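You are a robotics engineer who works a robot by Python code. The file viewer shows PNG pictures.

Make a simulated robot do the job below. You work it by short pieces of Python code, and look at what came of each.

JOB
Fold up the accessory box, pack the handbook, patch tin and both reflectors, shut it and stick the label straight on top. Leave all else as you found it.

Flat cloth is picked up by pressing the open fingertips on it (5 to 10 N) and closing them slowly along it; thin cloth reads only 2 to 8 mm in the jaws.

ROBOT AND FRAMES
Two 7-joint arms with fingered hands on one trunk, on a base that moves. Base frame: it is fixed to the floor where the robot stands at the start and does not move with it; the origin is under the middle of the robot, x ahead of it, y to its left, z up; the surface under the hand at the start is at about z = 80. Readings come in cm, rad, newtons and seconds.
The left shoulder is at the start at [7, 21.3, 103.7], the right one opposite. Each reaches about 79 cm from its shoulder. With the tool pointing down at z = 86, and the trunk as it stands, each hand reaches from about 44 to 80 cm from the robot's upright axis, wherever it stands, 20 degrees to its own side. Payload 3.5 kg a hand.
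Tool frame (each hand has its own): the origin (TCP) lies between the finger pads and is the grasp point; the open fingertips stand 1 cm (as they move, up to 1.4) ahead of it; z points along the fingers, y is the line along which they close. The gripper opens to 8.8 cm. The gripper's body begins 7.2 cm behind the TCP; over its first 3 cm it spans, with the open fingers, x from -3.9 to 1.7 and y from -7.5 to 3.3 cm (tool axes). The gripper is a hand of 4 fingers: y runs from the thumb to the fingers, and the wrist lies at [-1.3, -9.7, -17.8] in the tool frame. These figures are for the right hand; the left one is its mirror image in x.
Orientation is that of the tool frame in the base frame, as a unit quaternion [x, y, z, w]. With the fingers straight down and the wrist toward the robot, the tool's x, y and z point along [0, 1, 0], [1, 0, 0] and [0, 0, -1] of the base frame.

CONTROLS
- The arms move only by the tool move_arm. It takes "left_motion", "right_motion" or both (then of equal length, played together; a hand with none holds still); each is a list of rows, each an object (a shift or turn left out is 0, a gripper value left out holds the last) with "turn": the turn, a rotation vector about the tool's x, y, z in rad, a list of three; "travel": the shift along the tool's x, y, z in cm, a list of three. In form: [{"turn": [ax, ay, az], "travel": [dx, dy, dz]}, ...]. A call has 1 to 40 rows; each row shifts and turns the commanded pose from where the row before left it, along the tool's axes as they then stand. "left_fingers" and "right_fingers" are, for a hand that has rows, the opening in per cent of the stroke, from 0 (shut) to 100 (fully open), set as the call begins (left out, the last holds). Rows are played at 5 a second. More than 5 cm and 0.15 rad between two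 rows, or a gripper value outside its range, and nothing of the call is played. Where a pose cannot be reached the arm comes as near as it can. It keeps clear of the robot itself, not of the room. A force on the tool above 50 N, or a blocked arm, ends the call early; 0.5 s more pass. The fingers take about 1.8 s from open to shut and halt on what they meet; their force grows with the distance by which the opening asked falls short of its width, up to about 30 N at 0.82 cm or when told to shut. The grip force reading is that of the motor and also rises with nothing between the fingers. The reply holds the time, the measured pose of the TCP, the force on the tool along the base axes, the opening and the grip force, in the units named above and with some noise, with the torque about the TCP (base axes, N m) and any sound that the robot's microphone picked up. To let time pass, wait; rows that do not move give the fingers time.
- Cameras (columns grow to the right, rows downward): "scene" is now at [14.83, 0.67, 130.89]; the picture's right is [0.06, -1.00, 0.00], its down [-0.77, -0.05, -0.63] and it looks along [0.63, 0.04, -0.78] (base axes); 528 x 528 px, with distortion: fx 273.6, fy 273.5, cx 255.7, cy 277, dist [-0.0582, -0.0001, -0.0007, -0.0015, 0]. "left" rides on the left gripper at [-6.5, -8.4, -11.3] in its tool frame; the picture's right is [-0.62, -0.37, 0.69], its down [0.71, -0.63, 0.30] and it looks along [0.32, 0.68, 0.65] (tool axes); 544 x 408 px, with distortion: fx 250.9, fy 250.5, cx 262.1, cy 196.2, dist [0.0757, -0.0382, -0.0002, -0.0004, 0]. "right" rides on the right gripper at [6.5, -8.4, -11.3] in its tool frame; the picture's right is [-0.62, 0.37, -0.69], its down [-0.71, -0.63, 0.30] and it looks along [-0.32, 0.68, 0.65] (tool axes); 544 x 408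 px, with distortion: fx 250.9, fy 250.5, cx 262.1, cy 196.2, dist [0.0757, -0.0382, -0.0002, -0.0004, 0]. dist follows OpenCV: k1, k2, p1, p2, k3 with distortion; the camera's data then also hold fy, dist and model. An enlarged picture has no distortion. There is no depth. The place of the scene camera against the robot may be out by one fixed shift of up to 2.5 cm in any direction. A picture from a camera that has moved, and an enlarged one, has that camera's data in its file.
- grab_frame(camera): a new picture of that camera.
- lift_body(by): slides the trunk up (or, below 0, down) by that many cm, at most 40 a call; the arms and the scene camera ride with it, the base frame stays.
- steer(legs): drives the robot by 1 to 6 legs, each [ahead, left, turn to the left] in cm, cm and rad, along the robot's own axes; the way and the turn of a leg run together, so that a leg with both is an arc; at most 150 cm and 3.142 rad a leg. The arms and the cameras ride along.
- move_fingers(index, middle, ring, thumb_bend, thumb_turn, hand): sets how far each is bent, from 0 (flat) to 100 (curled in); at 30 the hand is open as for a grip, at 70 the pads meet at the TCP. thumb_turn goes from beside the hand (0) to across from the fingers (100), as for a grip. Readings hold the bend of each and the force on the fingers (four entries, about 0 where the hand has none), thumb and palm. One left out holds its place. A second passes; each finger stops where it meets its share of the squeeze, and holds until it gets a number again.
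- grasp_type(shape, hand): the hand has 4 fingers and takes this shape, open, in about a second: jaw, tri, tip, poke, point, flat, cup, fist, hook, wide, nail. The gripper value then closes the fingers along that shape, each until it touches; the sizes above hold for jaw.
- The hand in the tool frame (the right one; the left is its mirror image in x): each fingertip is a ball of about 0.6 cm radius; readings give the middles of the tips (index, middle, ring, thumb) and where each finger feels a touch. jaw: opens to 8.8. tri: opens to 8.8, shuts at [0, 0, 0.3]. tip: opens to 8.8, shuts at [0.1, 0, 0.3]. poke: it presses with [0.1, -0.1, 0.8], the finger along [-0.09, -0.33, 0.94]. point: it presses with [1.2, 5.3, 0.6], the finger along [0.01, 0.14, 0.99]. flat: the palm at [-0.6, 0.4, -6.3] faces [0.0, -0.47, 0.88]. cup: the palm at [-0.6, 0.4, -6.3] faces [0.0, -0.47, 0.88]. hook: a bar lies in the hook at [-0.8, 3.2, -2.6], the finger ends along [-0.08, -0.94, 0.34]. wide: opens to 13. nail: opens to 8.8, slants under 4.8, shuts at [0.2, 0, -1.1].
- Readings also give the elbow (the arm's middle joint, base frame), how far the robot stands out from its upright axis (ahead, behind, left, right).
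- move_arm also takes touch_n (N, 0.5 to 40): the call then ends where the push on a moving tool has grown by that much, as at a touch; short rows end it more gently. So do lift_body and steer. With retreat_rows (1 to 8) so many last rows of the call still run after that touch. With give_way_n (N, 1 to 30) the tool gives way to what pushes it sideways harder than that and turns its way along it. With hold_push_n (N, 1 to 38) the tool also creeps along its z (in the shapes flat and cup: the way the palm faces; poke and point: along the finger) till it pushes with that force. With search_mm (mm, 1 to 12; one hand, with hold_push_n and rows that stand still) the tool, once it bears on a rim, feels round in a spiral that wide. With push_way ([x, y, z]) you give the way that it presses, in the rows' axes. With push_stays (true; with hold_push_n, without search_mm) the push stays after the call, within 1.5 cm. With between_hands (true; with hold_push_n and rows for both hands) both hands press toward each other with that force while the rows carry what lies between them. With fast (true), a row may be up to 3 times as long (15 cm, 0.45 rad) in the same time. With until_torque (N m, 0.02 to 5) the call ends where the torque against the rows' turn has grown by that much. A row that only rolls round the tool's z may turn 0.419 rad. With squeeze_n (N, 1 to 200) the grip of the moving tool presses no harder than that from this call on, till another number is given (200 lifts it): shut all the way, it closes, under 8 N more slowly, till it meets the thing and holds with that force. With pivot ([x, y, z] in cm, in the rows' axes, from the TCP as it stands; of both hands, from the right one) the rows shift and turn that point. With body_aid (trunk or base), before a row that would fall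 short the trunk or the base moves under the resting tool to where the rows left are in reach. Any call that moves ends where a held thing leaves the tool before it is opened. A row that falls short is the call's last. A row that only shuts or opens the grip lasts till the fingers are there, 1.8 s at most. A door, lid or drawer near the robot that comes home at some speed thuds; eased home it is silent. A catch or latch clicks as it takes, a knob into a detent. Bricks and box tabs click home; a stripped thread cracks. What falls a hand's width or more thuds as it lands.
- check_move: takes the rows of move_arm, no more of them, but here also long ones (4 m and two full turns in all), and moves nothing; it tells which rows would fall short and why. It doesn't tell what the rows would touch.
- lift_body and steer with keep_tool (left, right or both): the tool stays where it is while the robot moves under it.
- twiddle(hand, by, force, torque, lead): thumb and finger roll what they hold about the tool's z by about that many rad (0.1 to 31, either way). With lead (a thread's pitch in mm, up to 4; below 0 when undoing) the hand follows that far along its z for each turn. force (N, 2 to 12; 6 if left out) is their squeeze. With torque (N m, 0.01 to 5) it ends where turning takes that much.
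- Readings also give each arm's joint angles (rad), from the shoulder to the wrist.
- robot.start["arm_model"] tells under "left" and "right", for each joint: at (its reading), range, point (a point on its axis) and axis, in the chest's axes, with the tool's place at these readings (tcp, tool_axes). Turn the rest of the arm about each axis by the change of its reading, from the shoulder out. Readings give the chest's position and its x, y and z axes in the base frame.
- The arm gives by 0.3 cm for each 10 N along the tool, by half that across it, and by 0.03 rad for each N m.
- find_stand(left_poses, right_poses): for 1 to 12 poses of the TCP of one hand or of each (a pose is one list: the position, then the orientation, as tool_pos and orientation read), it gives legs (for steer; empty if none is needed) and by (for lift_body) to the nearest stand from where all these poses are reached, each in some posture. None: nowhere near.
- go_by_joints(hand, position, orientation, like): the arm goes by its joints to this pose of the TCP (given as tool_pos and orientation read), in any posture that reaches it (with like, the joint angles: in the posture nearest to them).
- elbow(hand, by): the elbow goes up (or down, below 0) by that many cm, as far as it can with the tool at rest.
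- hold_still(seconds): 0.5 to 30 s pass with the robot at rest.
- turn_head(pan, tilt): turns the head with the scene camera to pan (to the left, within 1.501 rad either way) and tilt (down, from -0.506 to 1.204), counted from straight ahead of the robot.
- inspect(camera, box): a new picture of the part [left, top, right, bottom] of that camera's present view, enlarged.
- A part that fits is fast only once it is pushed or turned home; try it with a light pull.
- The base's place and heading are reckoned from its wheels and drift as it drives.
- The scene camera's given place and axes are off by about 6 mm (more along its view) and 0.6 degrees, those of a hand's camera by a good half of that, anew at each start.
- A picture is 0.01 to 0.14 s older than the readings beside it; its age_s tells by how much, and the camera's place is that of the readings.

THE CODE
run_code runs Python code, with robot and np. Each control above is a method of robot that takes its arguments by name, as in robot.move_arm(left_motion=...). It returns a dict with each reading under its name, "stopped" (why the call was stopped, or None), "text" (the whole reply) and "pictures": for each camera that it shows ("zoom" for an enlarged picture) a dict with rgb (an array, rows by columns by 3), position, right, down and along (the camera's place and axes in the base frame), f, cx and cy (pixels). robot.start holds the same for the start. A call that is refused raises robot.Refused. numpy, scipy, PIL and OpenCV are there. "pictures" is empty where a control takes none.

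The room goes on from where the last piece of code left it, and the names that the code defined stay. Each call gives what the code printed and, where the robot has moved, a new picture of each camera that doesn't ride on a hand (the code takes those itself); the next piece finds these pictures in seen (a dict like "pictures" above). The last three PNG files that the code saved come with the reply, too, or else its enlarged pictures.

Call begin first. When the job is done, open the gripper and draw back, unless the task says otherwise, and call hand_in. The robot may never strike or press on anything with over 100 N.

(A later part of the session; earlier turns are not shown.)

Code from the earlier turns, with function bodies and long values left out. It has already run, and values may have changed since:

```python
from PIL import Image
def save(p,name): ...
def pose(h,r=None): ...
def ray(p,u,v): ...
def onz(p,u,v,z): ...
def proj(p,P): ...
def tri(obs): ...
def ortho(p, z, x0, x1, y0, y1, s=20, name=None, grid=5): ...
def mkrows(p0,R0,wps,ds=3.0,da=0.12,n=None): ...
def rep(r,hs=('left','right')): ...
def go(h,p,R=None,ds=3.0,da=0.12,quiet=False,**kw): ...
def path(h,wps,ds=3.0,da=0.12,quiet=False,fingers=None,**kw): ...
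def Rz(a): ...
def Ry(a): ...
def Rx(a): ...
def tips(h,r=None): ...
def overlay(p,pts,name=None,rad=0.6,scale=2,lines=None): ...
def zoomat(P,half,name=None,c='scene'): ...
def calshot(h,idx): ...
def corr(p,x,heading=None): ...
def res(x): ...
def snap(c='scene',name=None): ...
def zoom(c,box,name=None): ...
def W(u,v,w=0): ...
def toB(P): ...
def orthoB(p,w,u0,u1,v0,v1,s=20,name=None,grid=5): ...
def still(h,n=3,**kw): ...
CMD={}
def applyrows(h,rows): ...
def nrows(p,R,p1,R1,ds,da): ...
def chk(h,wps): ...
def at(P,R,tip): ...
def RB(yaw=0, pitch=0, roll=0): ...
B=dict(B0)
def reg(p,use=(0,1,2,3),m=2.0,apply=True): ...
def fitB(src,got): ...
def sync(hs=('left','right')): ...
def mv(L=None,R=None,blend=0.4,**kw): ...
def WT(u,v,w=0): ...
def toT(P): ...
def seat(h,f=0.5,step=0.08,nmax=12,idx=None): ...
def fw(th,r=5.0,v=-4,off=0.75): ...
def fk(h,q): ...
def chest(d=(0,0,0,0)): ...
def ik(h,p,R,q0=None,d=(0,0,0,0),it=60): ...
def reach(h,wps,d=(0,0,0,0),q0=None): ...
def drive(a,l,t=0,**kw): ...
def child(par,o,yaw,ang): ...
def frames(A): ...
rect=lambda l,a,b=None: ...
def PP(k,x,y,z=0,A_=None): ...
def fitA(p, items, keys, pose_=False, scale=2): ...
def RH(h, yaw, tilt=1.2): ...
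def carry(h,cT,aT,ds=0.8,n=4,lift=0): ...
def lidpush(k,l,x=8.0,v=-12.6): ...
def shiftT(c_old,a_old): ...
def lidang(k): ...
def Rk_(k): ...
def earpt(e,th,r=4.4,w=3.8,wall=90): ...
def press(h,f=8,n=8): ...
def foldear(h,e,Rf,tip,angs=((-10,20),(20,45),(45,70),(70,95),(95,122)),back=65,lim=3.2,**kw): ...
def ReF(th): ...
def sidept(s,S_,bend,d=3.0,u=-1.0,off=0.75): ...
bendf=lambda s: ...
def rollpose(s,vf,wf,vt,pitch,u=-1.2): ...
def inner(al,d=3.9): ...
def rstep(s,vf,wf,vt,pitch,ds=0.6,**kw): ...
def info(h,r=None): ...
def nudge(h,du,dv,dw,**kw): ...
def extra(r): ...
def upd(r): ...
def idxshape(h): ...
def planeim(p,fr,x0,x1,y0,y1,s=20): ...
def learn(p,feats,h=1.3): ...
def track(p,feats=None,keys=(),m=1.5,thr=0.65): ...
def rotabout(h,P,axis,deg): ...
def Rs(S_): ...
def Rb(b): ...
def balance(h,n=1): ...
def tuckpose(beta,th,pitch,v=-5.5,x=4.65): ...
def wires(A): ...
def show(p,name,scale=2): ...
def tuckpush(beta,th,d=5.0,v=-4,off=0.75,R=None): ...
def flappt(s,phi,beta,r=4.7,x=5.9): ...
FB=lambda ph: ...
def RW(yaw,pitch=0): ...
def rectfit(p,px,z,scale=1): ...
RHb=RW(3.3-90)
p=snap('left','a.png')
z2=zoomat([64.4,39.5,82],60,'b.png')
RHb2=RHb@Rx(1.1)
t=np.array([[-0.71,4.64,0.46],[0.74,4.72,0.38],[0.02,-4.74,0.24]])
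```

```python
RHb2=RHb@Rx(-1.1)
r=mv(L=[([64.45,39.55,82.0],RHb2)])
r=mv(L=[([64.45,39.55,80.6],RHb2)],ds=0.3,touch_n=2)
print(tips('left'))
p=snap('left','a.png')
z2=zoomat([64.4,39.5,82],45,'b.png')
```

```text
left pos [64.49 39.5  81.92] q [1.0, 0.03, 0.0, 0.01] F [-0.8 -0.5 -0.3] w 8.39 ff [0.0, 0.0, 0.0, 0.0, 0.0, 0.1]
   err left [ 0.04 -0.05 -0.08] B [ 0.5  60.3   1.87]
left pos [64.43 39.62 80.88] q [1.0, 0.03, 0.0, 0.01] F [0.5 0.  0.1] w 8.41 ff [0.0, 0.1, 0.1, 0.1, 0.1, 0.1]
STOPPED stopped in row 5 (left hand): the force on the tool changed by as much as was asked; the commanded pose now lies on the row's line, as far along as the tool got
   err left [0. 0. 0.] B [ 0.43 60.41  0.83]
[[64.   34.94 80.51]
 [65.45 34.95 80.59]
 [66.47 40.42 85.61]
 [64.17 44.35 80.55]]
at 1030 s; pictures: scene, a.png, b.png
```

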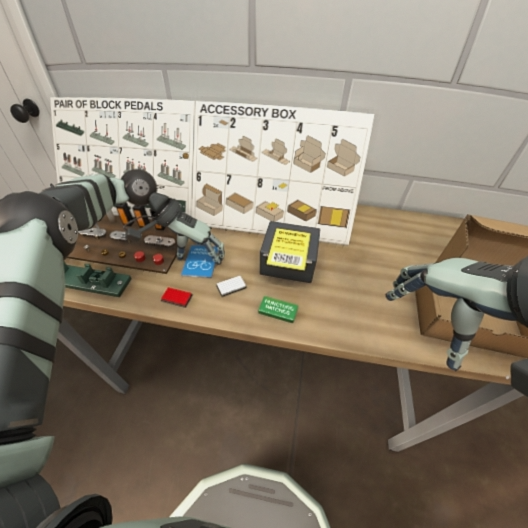

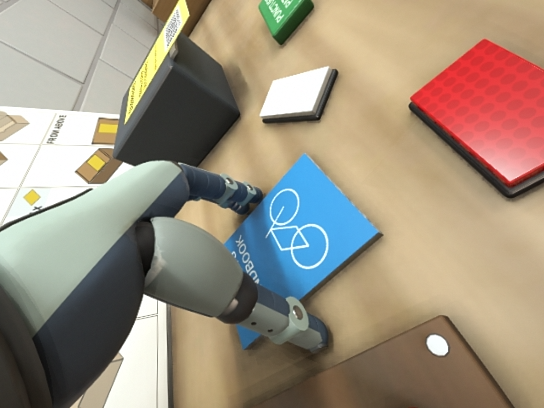

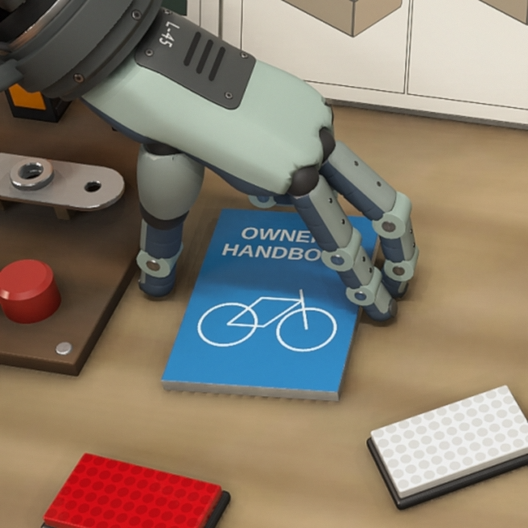

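```python
r=still('left',8,fingers=60,squeeze_n=8,hold_push_n=2); rep(r,['left']); CMD['left']=pose('left')
print(tips('left'), r['left_grip_force'] if 'left_grip_force' in r else [k for k in r if 'left' in k])
p0,R0=pose('left')
r=mv(L=[(p0+[0,0,2.0],R0)],ds=0.6)
p=snap('left','a.png')
z2=zoomat([64.4,39.5,82],45,'b.png')
```

```text
left pos [64.46 39.53 80.98] q [1.0, 0.029, 0.0, 0.008] F [ 0.2 -0.3  1.8] w 7.45 ff [2.9, 2.5, 0.0, 0.0, 7.3, 0.1]
[[63.98 35.46 80.6 ]
 [65.35 35.68 80.6 ]
 [66.58 40.11 86.33]
 [64.24 43.47 80.65]] ['left_tool_pos', 'left_orientation', 'left_contact_force', 'left_mean force', 'left_ft_torque', 'left_width', 'left_finger_force', 'left_shape', 'left_bend', 'left_finger forces', 'left_fingertips', 'left_touch', 'left_joint angles', 'left_elbow', "left joints allow a turn about the tool's z of", 'trunk travel left (down, up)']
left pos [64.49 39.65 83.  ] q [0.999, 0.03, 0.001, 0.01] F [ 0.3 -1.2 -1. ] w 7.46 ff [2.7, 2.4, 0.0, 0.0, 5.5, 0.1]
   err left [0.03 0.12 0.02] B [ 0.48 60.44  2.95]
at 1033 s; pictures: scene, a.png, b.png
```

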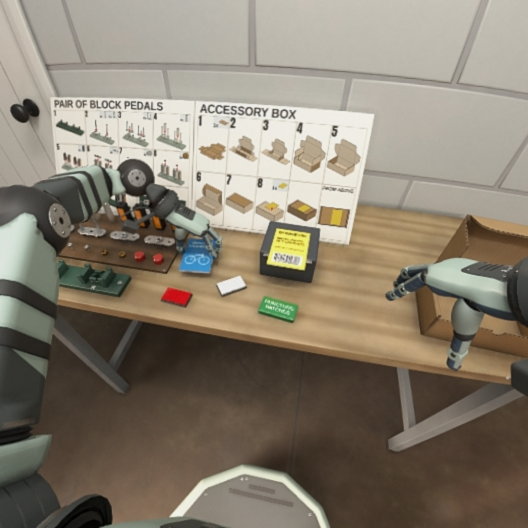

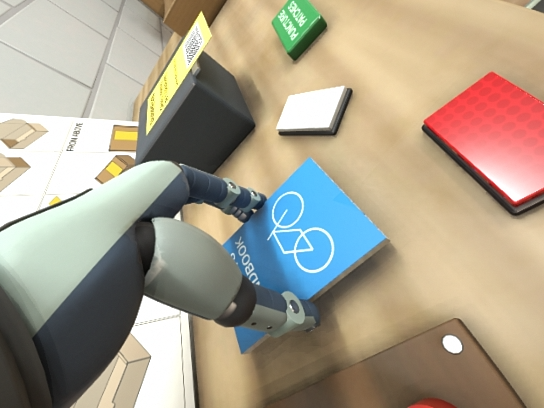

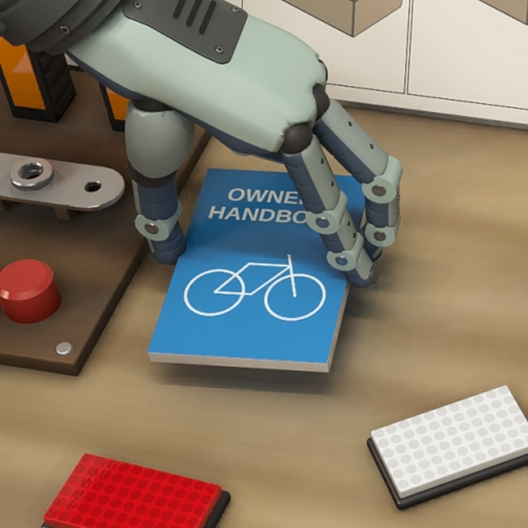

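```python
pa=snap('left')
r=upd(robot.hold_still(seconds=4)); rep(r,['left']); print(r['left_mean force'],r['left_touch'])
pb=snap('left')
Image.fromarray(np.hstack([pa['rgb'],pb['rgb']]).astype(np.uint8)).save('a.png')
for yaw in (-7.5,):
    print(chk('left',[([58,39.6,86],RW(-50)@Rx(-1.1)),([52,39.6,86],RW(yaw)@Rx(-1.1))]))
```

```text
left pos [64.5  39.66 82.99] q [0.999, 0.03, 0.001, 0.01] F [-0.3  0.  -0.7] w 7.27 ff [2.7, 2.9, 0.0, 0.1, 5.6, 0.0]
[-0.05, -0.03, -0.43] [[-0.71, 3.5, 0.43], [0.71, 3.58, 0.4], None, [0.08, -3.48, 0.25]]
every row is in reach
left fingertips at the last pose, as now bent (base frame): [[55.9, 38.5, 85.6], [56.0, 39.9, 85.7], [51.9, 41.9, 91.5], [48.2, 40.2, 85.6]]
at 1037 s; pictures: scene, a.png
```

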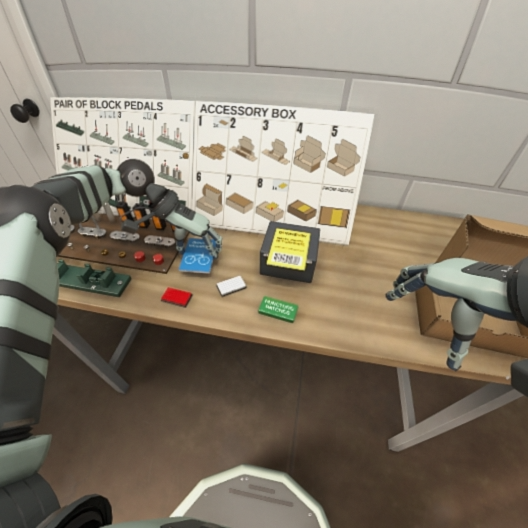

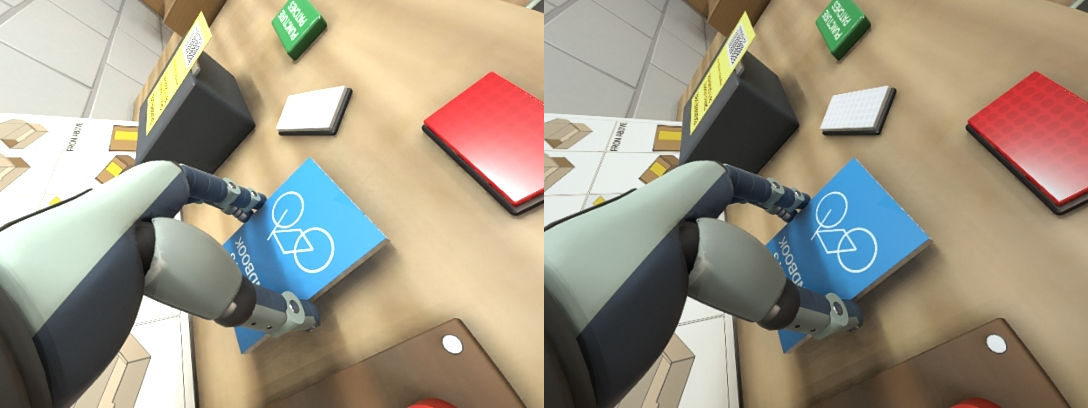

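```python
r=mv(L=[([64.4,39.6,86],pose('left')[1]),([58,39.6,88],RW(-50)@Rx(-1.1)),([52.5,39.6,89.5],RW(-7.5)@Rx(-1.1))],ds=1.5,da=0.08)
drive(0,-43)
r=upd(robot.turn_head(pan=0.1,tilt=0.85))
rep(r)
p=zoomat(W(0,0,8),110); track(p,thr=0.7); show(p,'a.png'); print(B)
```

```text
left pos [52.42 39.82 89.53] q [0.751, 0.66, 0.005, 0.008] F [1.2 0.6 0.4] w 7.37 ff [1.9, 3.2, 0.0, 0.0, 5.4, 0.0]
   err left [-0.08  0.22  0.03] B [-11.5   59.03   9.48]
base [2.65, -24.39, -0.051] None
left pos [50.19 -3.86 89.45] q [0.752, 0.659, 0.005, 0.008] F [0.6 0.8 0.7] w 7.37 ff [2.0, 3.3, 0.0, 0.0, 5.4, 0.1]
right pos [ 37.29 -40.91  99.86] q [0.5, 0.866, 0.0, 0.003] F [-0.4 -0.2 -0.4] w 8.78 ff [0.0, 0.0, 0.0, 0.0, 0.0, 0.0]
F 5.9 0 0.92 0.65 0.15 | F 0.3 10.4 0.96 0.9 0.0 | F 0.3 -10.4 0.91 0.6 0.25 | F 6.3 10.4 0.96 0.7 0.0 | F 6.3 -10.4 0.85 0.5 0.25 | 
{} {'c': array([ 56.49, -20.22,  80.05]), 'a': np.float64(-7.114609312397603)} res 0.03
{'c': array([ 56.49, -20.22,  80.05]), 'a': np.float64(-7.114609312397603)}
at 1046 s; pictures: scene, a.png
```

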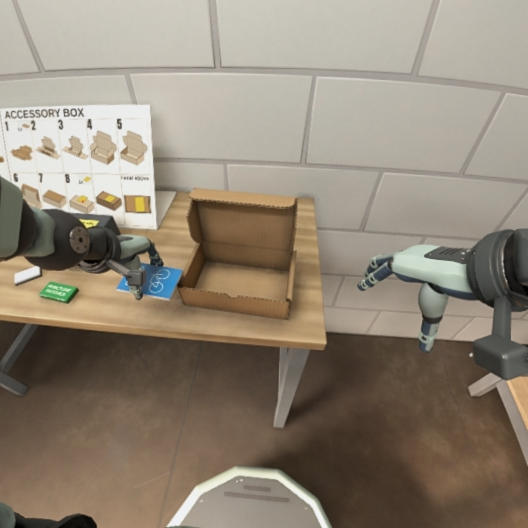

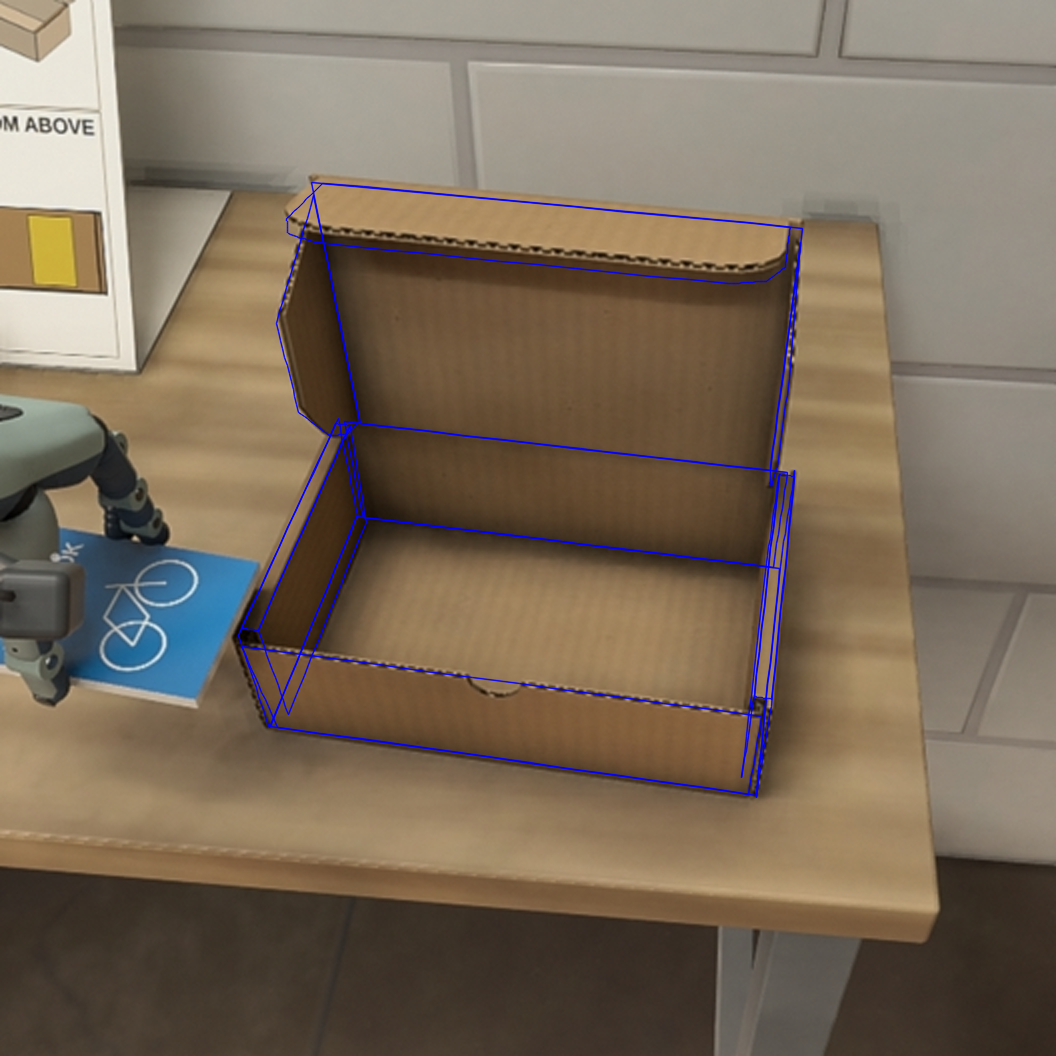

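```python
Rp=RB(0)@Rx(-1.1)
wl=[(W(-6,3.5,9.4),Rp),(W(-2,3.5,9.0),Rp),(W(-0.6,3.5,7.5),Rp),(W(0.2,3.5,5),Rp),(W(0.2,3.5,1.3),Rp)]
t=chk('left',wl); print(t)
if t.startswith('every'):
    r=mv(L=wl[:3],ds=1.5)
    p=snap('left','a.png')
    z=zoomat(W(0,0,8),90); show(z,'b.png')
```

```text
every row is in reach
left fingertips at the last pose, as now bent (base frame): [[61.1, -17.8, 81.0], [61.2, -16.4, 81.1], [57.0, -14.5, 86.9], [53.3, -16.1, 81.1]]
left pos [ 56.34 -16.49  87.6 ] q [0.749, 0.662, 0.005, 0.007] F [-0.5  0.1  0.4] w 7.37 ff [1.9, 3.4, 0.0, 0.0, 5.5, 0.1]
   err left [0.01 0.18 0.05] B [-0.61  3.68  7.55]
at 1050 s; pictures: scene, a.png, b.png
```

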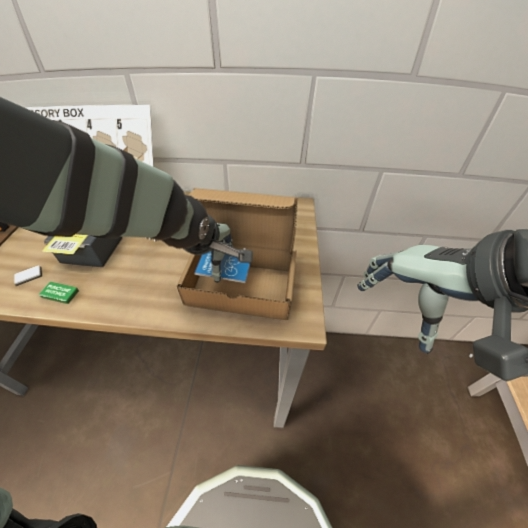

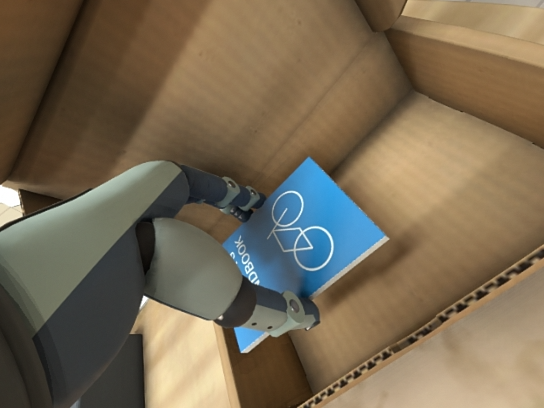

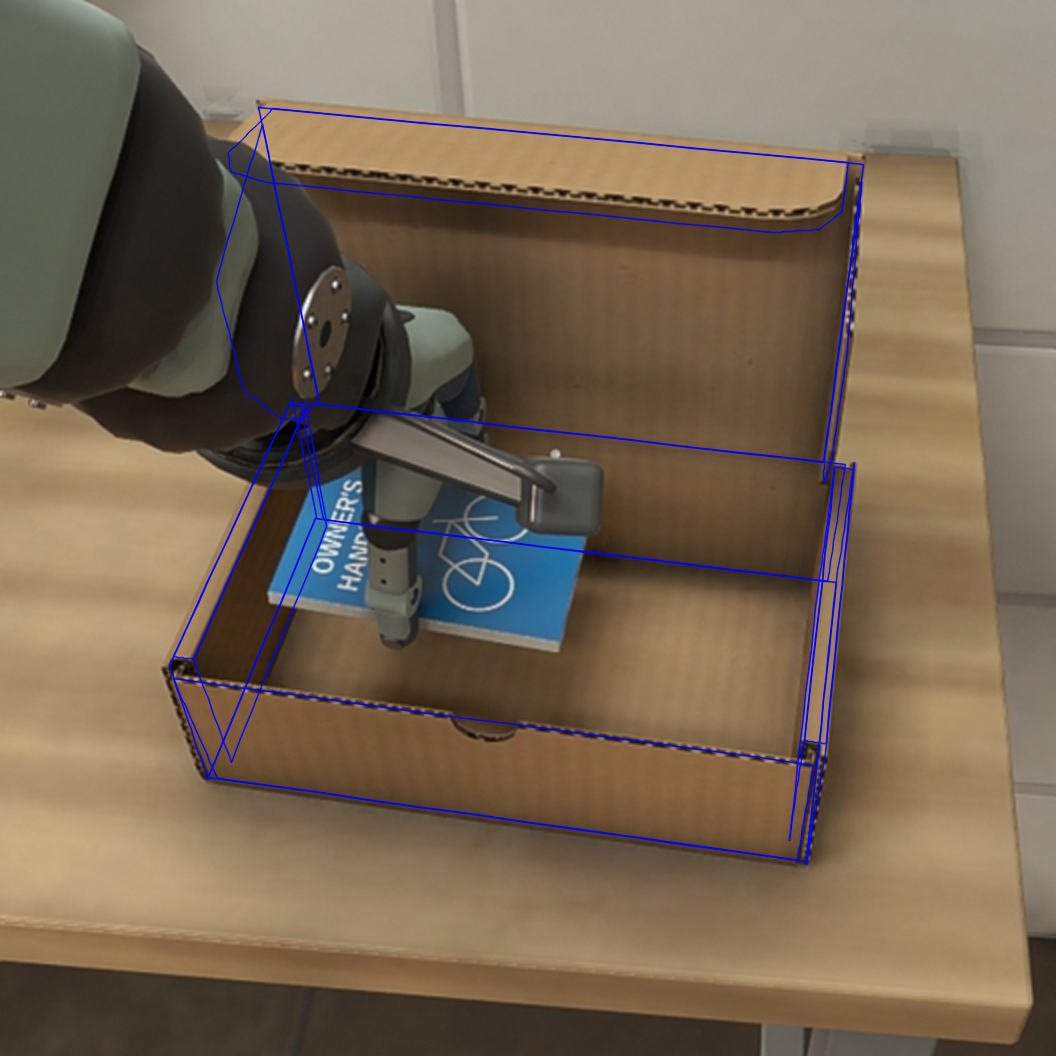

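```python
r=mv(L=[(W(0.2,3.5,5),Rp),(W(0.2,3.5,2.2),Rp)],ds=1.2)
r=mv(L=[(W(0.2,3.5,1.0),Rp)],ds=0.3,touch_n=2.5)
r=still('left',4,fingers=90); rep(r,['left']); print([toB(t) for t in tips('left')])
r=mv(L=[(W(0.1,3.5,4),Rp),(W(-0.6,3.5,7.6),Rp),(W(-2,3.5,9.2),Rp),(W(-8,6,10),Rp),(W(-11,18,11),Rp)],ds=2)
p=zoomat(W(0,0,8),90); track(p,thr=0.7); show(p,'a.png'); print(B)
```

```text
left pos [ 57.09 -16.69  82.27] q [0.749, 0.662, 0.005, 0.007] F [-0.3  0.1 -0.8] w 7.37 ff [1.9, 3.5, 0.1, 0.0, 5.4, 0.1]
   err left [-0.03  0.08  0.02] B [0.16 3.57 2.22]
left pos [ 57.17 -16.67  81.28] q [0.749, 0.662, 0.005, 0.007] F [-0.5  0.   0.2] w 7.19 ff [2.8, 3.4, 0.0, 0.0, 6.3, 0.0]
STOPPED stopped in row 4 (left hand): the force on the tool changed by as much as was asked; the commanded pose now lies on the row's line, as far along as the tool got
   err left [0. 0. 0.] B [0.24 3.6  1.23]
left pos [ 57.15 -16.66  81.24] q [0.749, 0.662, 0.005, 0.007] F [-0.2 -0.6  0.4] w 8.09 ff [0.1, 0.1, 0.0, 0.0, 0.0, 0.1]
[array([4.8 , 2.94, 0.83]), array([4.7 , 4.35, 0.84]), array([-0.45,  5.72,  5.85]), array([-4.35,  3.61,  0.84])]
left pos [47.67 -1.02 91.12] q [0.749, 0.662, 0.005, 0.007] F [-0.1  0.   0.1] w 8.09 ff [0.1, 0.0, 0.1, 0.1, 0.0, 0.0]
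   err left [-0.13 -0.03  0.07] B [-11.13  17.96  11.07]
F 5.9 0 0.63 0.0 0.0 | F 0.3 10.4 0.95 0.0 0.0 | F 0.3 -10.4 0.97 0.05 0.05 | F 6.3 10.4 0.94 -0.05 0.05 | F 6.3 -10.4 0.97 0.0 0.0 | 
{} {'c': array([ 56.48, -20.25,  80.05]), 'a': np.float64(-7.1900018648102195)} res 0.03
{'c': array([ 56.48, -20.25,  80.05]), 'a': np.float64(-7.1900018648102195)}
at 1060 s; pictures: scene, a.png
```

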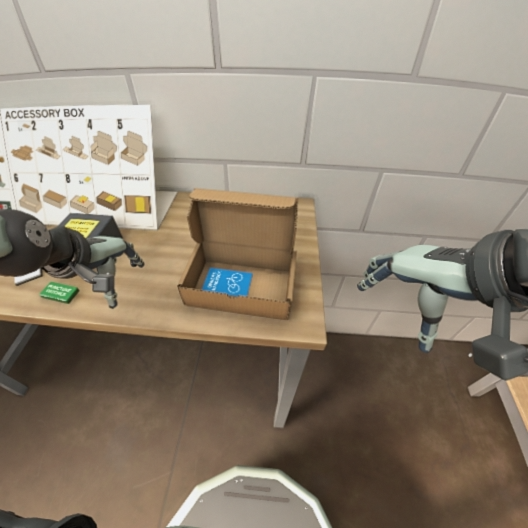

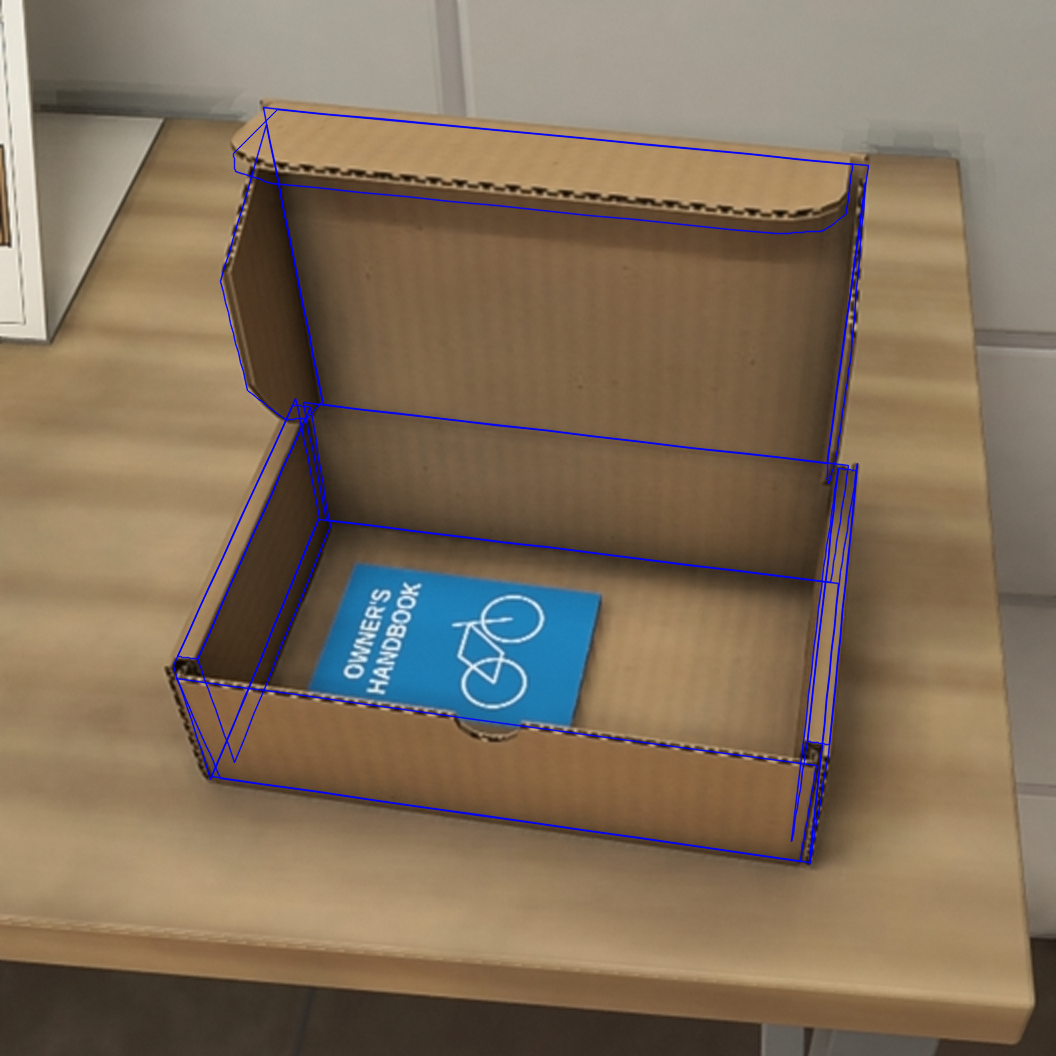

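```python
r=mv(L=[([42,-2,93],Rp)])
r=upd(robot.turn_head(pan=0.75,tilt=0.8))
z=zoomat([54,30,81],60,'a.png')
ortho(z,81.3,48,64,12,48,s=30,name='b.png',grid=2)
for P,yaw in (([52.9,19.7],-11.3),([57.7,30.45],33.4),([53.2,41.4],-8.5)):
    print(chk('left',[([48,10,90],RW(-7)),([*P,88],RW(yaw)),([*P,81],RW(yaw))]))
```

```text
left pos [41.87 -1.87 93.05] q [0.749, 0.663, 0.005, 0.009] F [0.2 0.1 0.5] w 8.09 ff [0.0, 0.0, 0.0, 0.0, 0.0, 0.0]
   err left [-0.13  0.13  0.05] B [-16.8  16.4  13. ]
every row is in reach
left fingertips at the last pose, as now bent (base frame): [[57.4, 18.1, 80.7], [57.5, 19.5, 80.7], [52.8, 21.9, 85.8], [48.5, 20.6, 80.8]]
every row is in reach
left fingertips at the last pose, as now bent (base frame): [[62.0, 32.4, 80.7], [61.2, 33.5, 80.7], [56.1, 31.9, 85.8], [54.0, 28.0, 80.8]]
every row is in reach
left fingertips at the last pose, as now bent (base frame): [[57.8, 40.1, 80.7], [57.9, 41.5, 80.8], [53.0, 43.6, 85.8], [48.8, 42.1, 80.8]]
at 1062 s; pictures: scene, a.png, b.png
```

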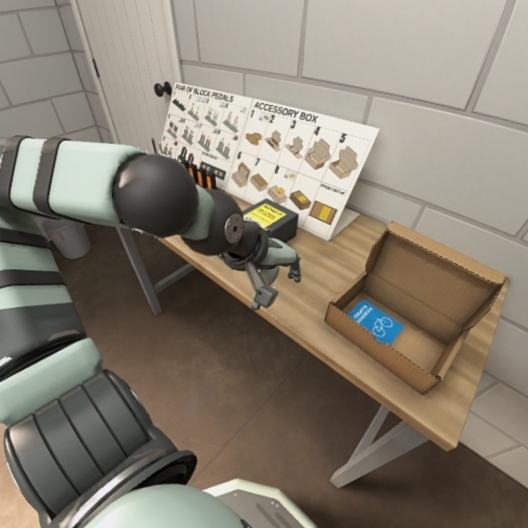

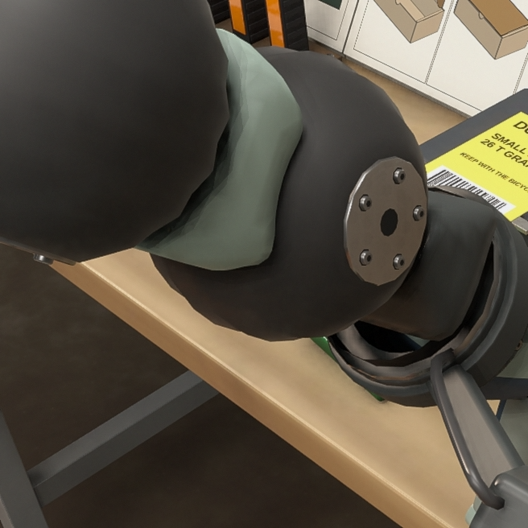

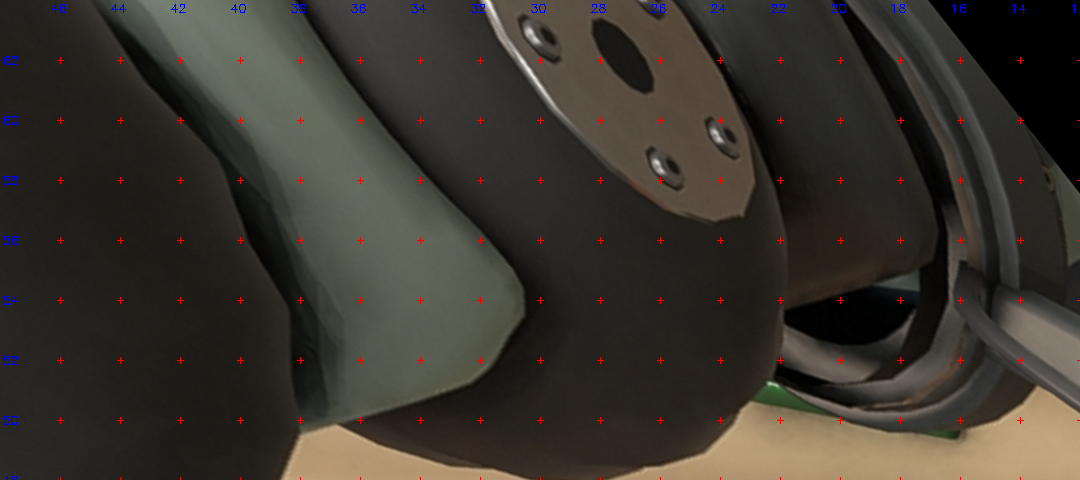

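```python
r=mv(L=[([47,12,90],RW(-11.3)),([48,21,88],RW(-11.3))],lf=65)
print(tips('left'))
pl=snap('left','a.png')
ortho(pl,81.5,46,62,10,34,s=30,name='b.png',grid=2)
z=zoomat([58,22,84],45,'c.png')
```

```text
left pos [48.07 21.17 88.2 ] q [0.774, 0.633, 0.001, 0.0] F [-0.9 -1.  -0.5] w 5.86 ff [0.1, 0.0, 0.1, 0.1, 0.0, 0.0]
   err left [0.07 0.17 0.2 ] B [-13.53  40.04   8.15]
[[51.41 19.7  87.82]
 [51.57 21.15 87.92]
 [47.89 23.36 92.85]
 [44.69 21.89 87.88]]
at 1065 s; pictures: scene, a.png, b.png, c.png
```

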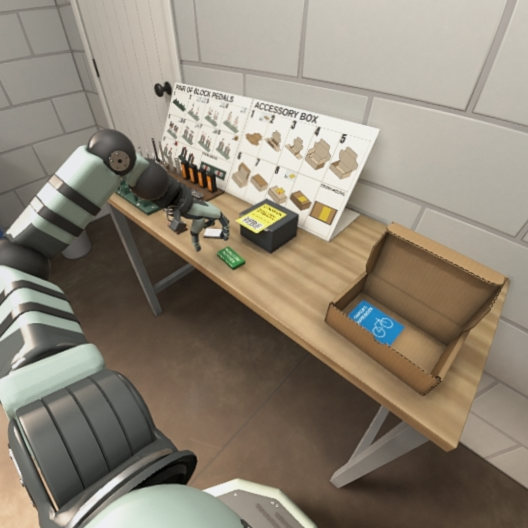

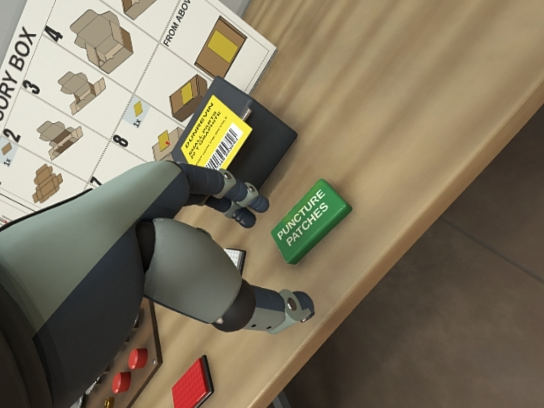

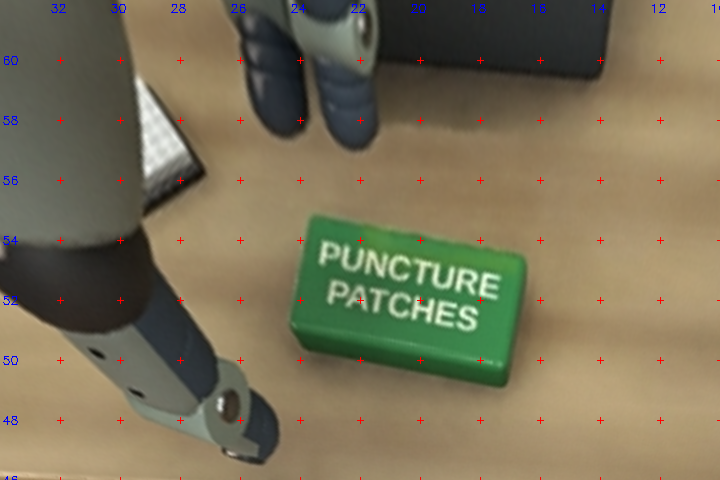

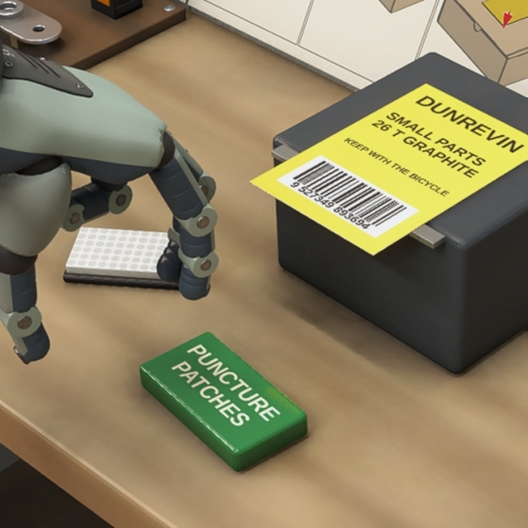

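```python
try:
    print(tri([(z,373,256),(pl,252,127)]))
except Exception as e: print(e)
for zz in (86.5,87,87.5): print(zz,onz(z,373,256,zz),onz(z,250,181,zz),onz(pl,252,127,zz))
ortho(z,81.55,46,62,10,34,s=30,name='b.png',grid=2)
```

```text
(array([58.12, 16.01, 87.45]), [0.021625940219222428, 0.02162594021923725])
86.5 [59.07 16.8  86.5 ] [59.82 24.66 86.5 ] [59.71 15.98 86.5 ]
87 [58.56 16.37 87.  ] [59.29 24.14 87.  ] [58.89 16.   87.  ]
87.5 [58.04 15.94 87.5 ] [58.77 23.61 87.5 ] [58.07 16.02 87.5 ]
at 1065 s; pictures: b.png
```

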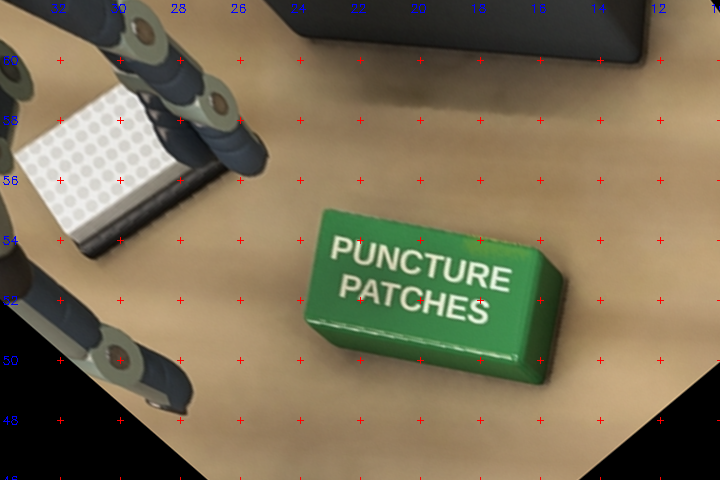

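```python
Rt=RW(-11.3)@Rx(-0.5)
r=mv(L=[([50.5,20.3,83.4],Rt),([52.35,20.1,83.2],Rt),([52.35,20.1,81.25],Rt)],ds=1.2,touch_n=3)
print(tips('left'))
pl=snap('left','a.png')
if not r['stopped']:
    r=still('left',8,fingers=20,squeeze_n=10); rep(r,['left'])
    r=mv(L=[([52.35,20.1,83.0],Rt)],ds=0.7)
z=zoomat([55,21,84],45,'c.png')
```

```text
left pos [52.54 20.16 81.24] q [0.774, 0.633, 0.005, 0.004] F [ 0.3 -0.7 -0.3] w 5.86 ff [0.1, 0.1, 0.0, 0.0, 0.0, 0.0]
   err left [ 0.19  0.06 -0.01] B [-8.97 39.59  1.19]
[[55.89 18.69 80.9 ]
 [56.04 20.14 80.99]
 [52.3  22.36 85.89]
 [49.16 20.88 80.88]]
left pos [52.53 20.15 81.25] q [0.774, 0.633, 0.005, 0.004] F [-0.9 -0.5  0.2] w 3.33 ff [4.5, 5.5, 0.0, 0.0, 10.0, 0.0]
left pos [52.52 19.98 83.05] q [0.774, 0.633, 0.005, 0.004] F [ 0.5  0.4 -0.7] w 3.31 ff [4.4, 5.5, 0.0, 0.0, 10.0, 0.0]
   err left [ 0.17 -0.12  0.05] B [-8.97 39.41  3.  ]
at 1073 s; pictures: scene, a.png, c.png
```

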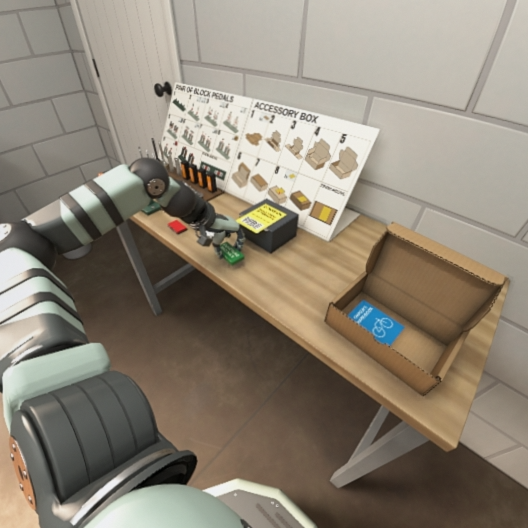

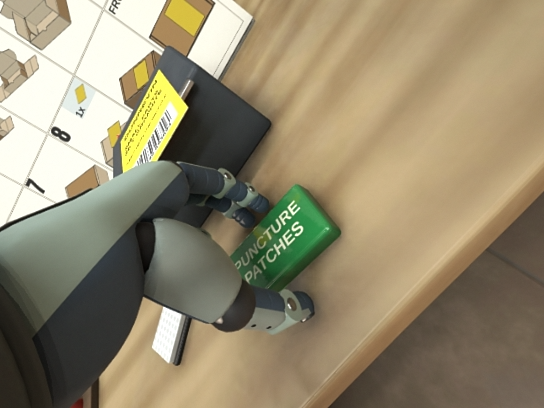

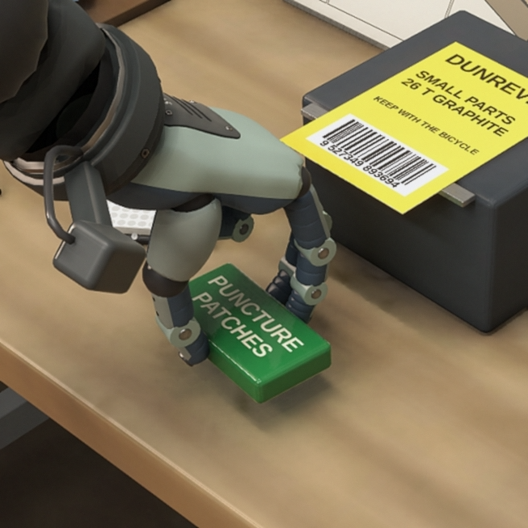

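```python
Rp=RB(0)@Rx(-0.5)
def putin(u,v,wfinal,openf,h='left',Rp=Rp):
    wl=[(W(-8,v+3,9.8),Rp),(W(-5,v,9.4),Rp),(W(min(u,-2),v,9.0),Rp),(W(min(u,-0.6),v,7.5),Rp),(W(u,v,5),Rp),(W(u,v,wfinal+0.9),Rp)]
    t=chk(h,wl); print(t)
    if not t.startswith('every'): return
    r=mv(L=wl,ds=1.8)
    r=mv(L=[(W(u,v,wfinal-0.4),Rp)],ds=0.3,touch_n=2.5)
    print('stopped',r['stopped'])
    return r
r=mv(L=[([50.5,19,84],Rt),([50,8,89.8],Rp)],ds=1.8)
r=upd(robot.turn_head(pan=0.15,tilt=0.85))
r=putin(0.3,3.3,2.1,55)
pl=snap('left','a.png')
```

```text
left pos [49.95  7.86 89.78] q [0.751, 0.66, 0.005, 0.003] F [ 0.4 -0.2 -1.1] w 3.44 ff [4.6, 5.3, 0.1, 0.1, 10.1, 0.0]
   err left [-0.05 -0.14 -0.02] B [-10.    27.07   9.73]
every row is in reach
left fingertips at the last pose, as now bent (base frame): [[59.3, -18.1, 82.7], [59.5, -16.6, 82.6], [57.0, -14.9, 88.5], [54.6, -16.7, 82.7]]
left pos [ 57.27 -17.01  83.04] q [0.751, 0.66, 0.005, 0.003] F [ 0.7 -0.6 -0.8] w 3.37 ff [4.2, 5.5, 0.1, 0.0, 9.7, 0.0]
   err left [ 0.07 -0.   -0.01] B [0.37 3.31 2.99]
left pos [ 57.14 -16.96  82.04] q [0.751, 0.66, 0.005, 0.002] F [-0.4  0.3 -0.1] w 3.38 ff [4.0, 5.5, 0.1, 0.0, 9.6, 0.0]
STOPPED stopped in row 5 (left hand): the force on the tool changed by as much as was asked; the commanded pose now lies on the row's line, as far along as the tool got
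   err left [0. 0. 0.] B [0.24 3.34 1.99]
stopped stopped in row 5 (left hand): the force on the tool changed by as much as was asked; the commanded pose now lies on the row's line, as far along as the tool got
at 1084 s; pictures: scene, a.png
```

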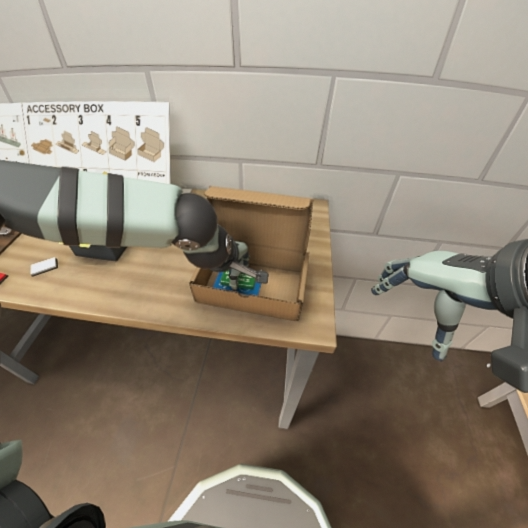

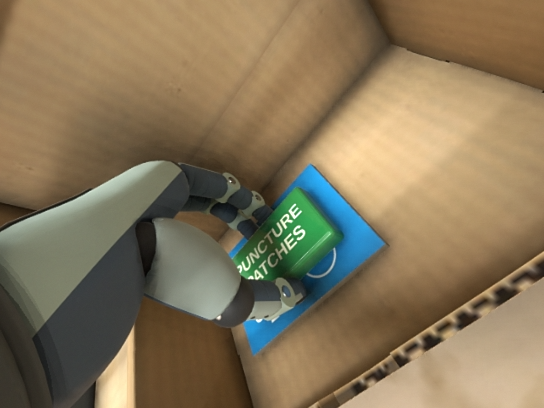

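```python
def getout(u,v,openf=58):
    r=still('left',5,fingers=openf)
    r=mv(L=[(W(u,v,4.5),Rp),(W(min(u,-0.6),v,7.6),Rp),(W(-2,v,9.2),Rp),(W(-8,v+3,10),Rp),(W(-11,18,10),Rp)],ds=2)
    p=zoomat(W(0,0,8),90); track(p,thr=0.7); show(p,'a.png'); print(B)
getout(0.25,3.3)
r=upd(robot.turn_head(pan=0.75,tilt=0.8))
r=mv(L=[([48,20,87],RW(10)),([51.5,34,87],RW(20))],lf=62)
pl=snap('left')
z=zoomat([56,33,82],45)
a=ortho(pl,81.15,48,64,24,46,s=25,grid=2); b=ortho(z,81.15,48,64,24,46,s=25,grid=2)
Image.fromarray(np.hstack([a,b])).save('b.png'); save(z,'c.png')
```

```text
left pos [47.76 -0.9  89.83] q [0.748, 0.664, 0.001, 0.005] F [-1.   0.2  0.3] w 5.19 ff [0.1, 0.1, 0.0, 0.1, 0.0, 0.1]
   err left [-0.06  0.11 -0.22] B [-11.08  18.1    9.78]
F 5.9 0 0.55 -0.05 0.0 | F 0.3 10.4 0.96 0.0 0.0 | F 0.3 -10.4 0.98 0.0 0.0 | F 6.3 10.4 0.96 0.0 0.0 | F 6.3 -10.4 0.97 -0.05 -0.05 | 
{} {'c': array([ 56.48, -20.23,  80.05]), 'a': np.float64(-7.144083786897504)} res 0.03
{'c': array([ 56.48, -20.23,  80.05]), 'a': np.float64(-7.144083786897504)}
left pos [51.57 33.84 87.1 ] q [0.575, 0.818, -0.002, 0.001] F [-0.3  0.   0.1] w 5.55 ff [0.1, 0.0, 0.0, 0.1, 0.1, 0.1]
   err left [ 0.07 -0.16  0.1 ] B [-11.59  53.04   7.05]
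at 1095 s; pictures: scene, a.png, b.png, c.png
```

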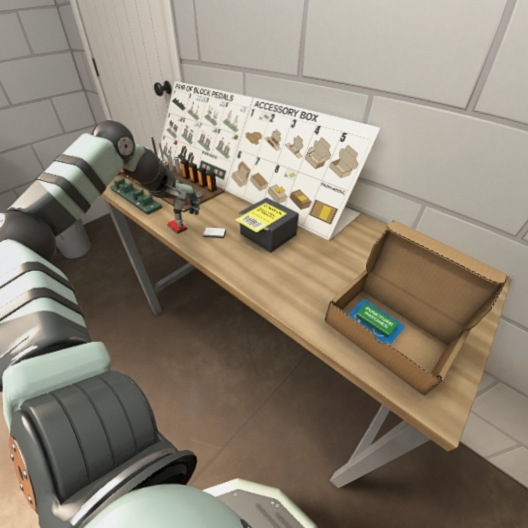

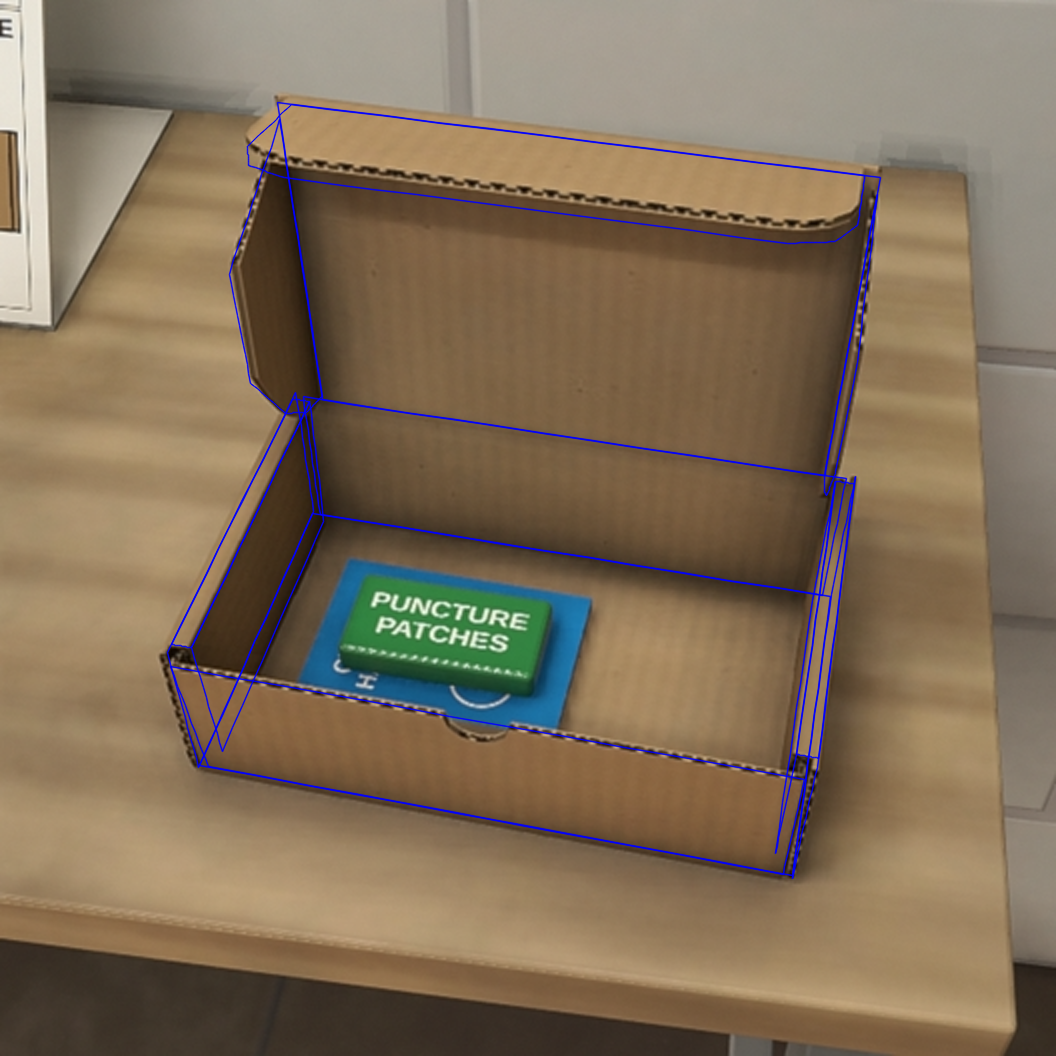

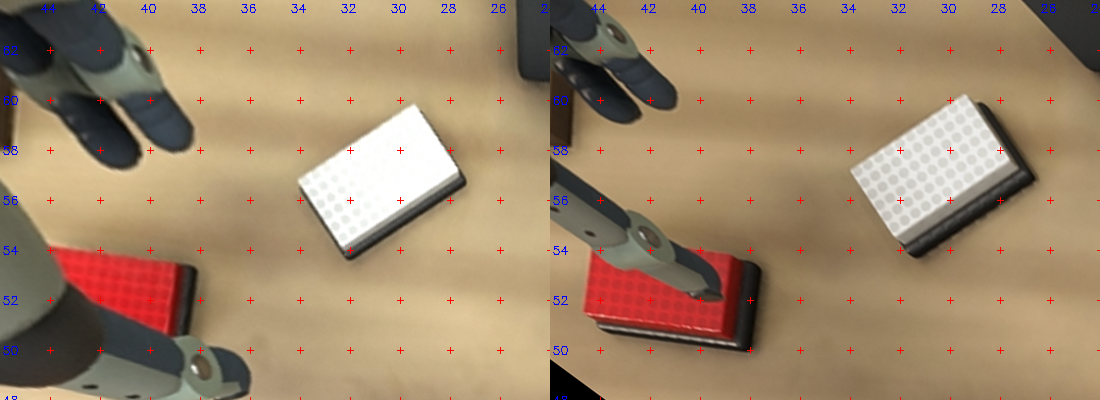

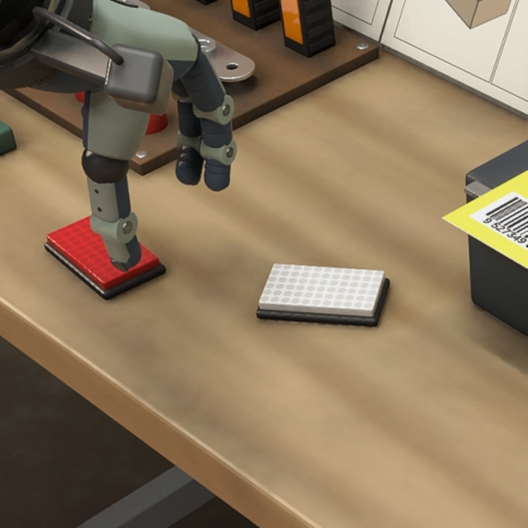

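```python
def pick(P,yaw):
    Rt=RW(yaw)@Rx(-0.5)
    r=mv(L=[([P[0],P[1],84.5],Rt),([P[0],P[1],82.6],Rt)],ds=1.5)
    r=mv(L=[([P[0],P[1],81.1],Rt)],ds=0.5,touch_n=3)
    print(tips('left'))
    pl=snap('left','a.png')
    if not r['stopped']:
        r=still('left',8,fingers=20,squeeze_n=9); rep(r,['left'])
        r=mv(L=[([P[0],P[1],83.0],Rt)],ds=0.7)
    z=zoomat([P[0],P[1],83],40,'c.png')
    pl=snap('left','b.png')
pick([57.1,30.75],33.4)
```

```text
left pos [56.97 30.84 82.48] q [0.475, 0.88, 0.005, 0.001] F [ 0.  -0.6 -0.2] w 5.55 ff [0.0, 0.0, 0.0, 0.0, 0.0, 0.1]
   err left [-0.13  0.09 -0.12] B [-5.86 50.74  2.43]
left pos [57.08 30.66 81.09] q [0.471, 0.882, 0.005, 0.001] F [-0.3 -0.7  0.1] w 5.55 ff [0.1, 0.0, 0.0, 0.0, 0.1, 0.0]
   err left [-0.02 -0.09 -0.01] B [-5.73 50.57  1.04]
[[60.27 31.86 80.8 ]
 [59.5  33.1  80.77]
 [55.42 31.98 85.81]
 [54.26 28.79 80.68]]
left pos [57.13 30.78 81.19] q [0.471, 0.882, 0.006, 0.002] F [-0.9  1.   3.5] w 2.66 ff [4.9, 6.2, 0.1, 0.1, 9.5, 0.1]
left pos [57.01 30.64 82.94] q [0.471, 0.882, 0.005, 0.001] F [-0.4 -0.4  0. ] w 2.63 ff [4.9, 4.1, 0.1, 0.1, 8.8, 0.1]
   err left [-0.09 -0.11 -0.06] B [-5.8  50.54  2.89]
at 1101 s; pictures: scene, a.png, c.png, b.png
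```

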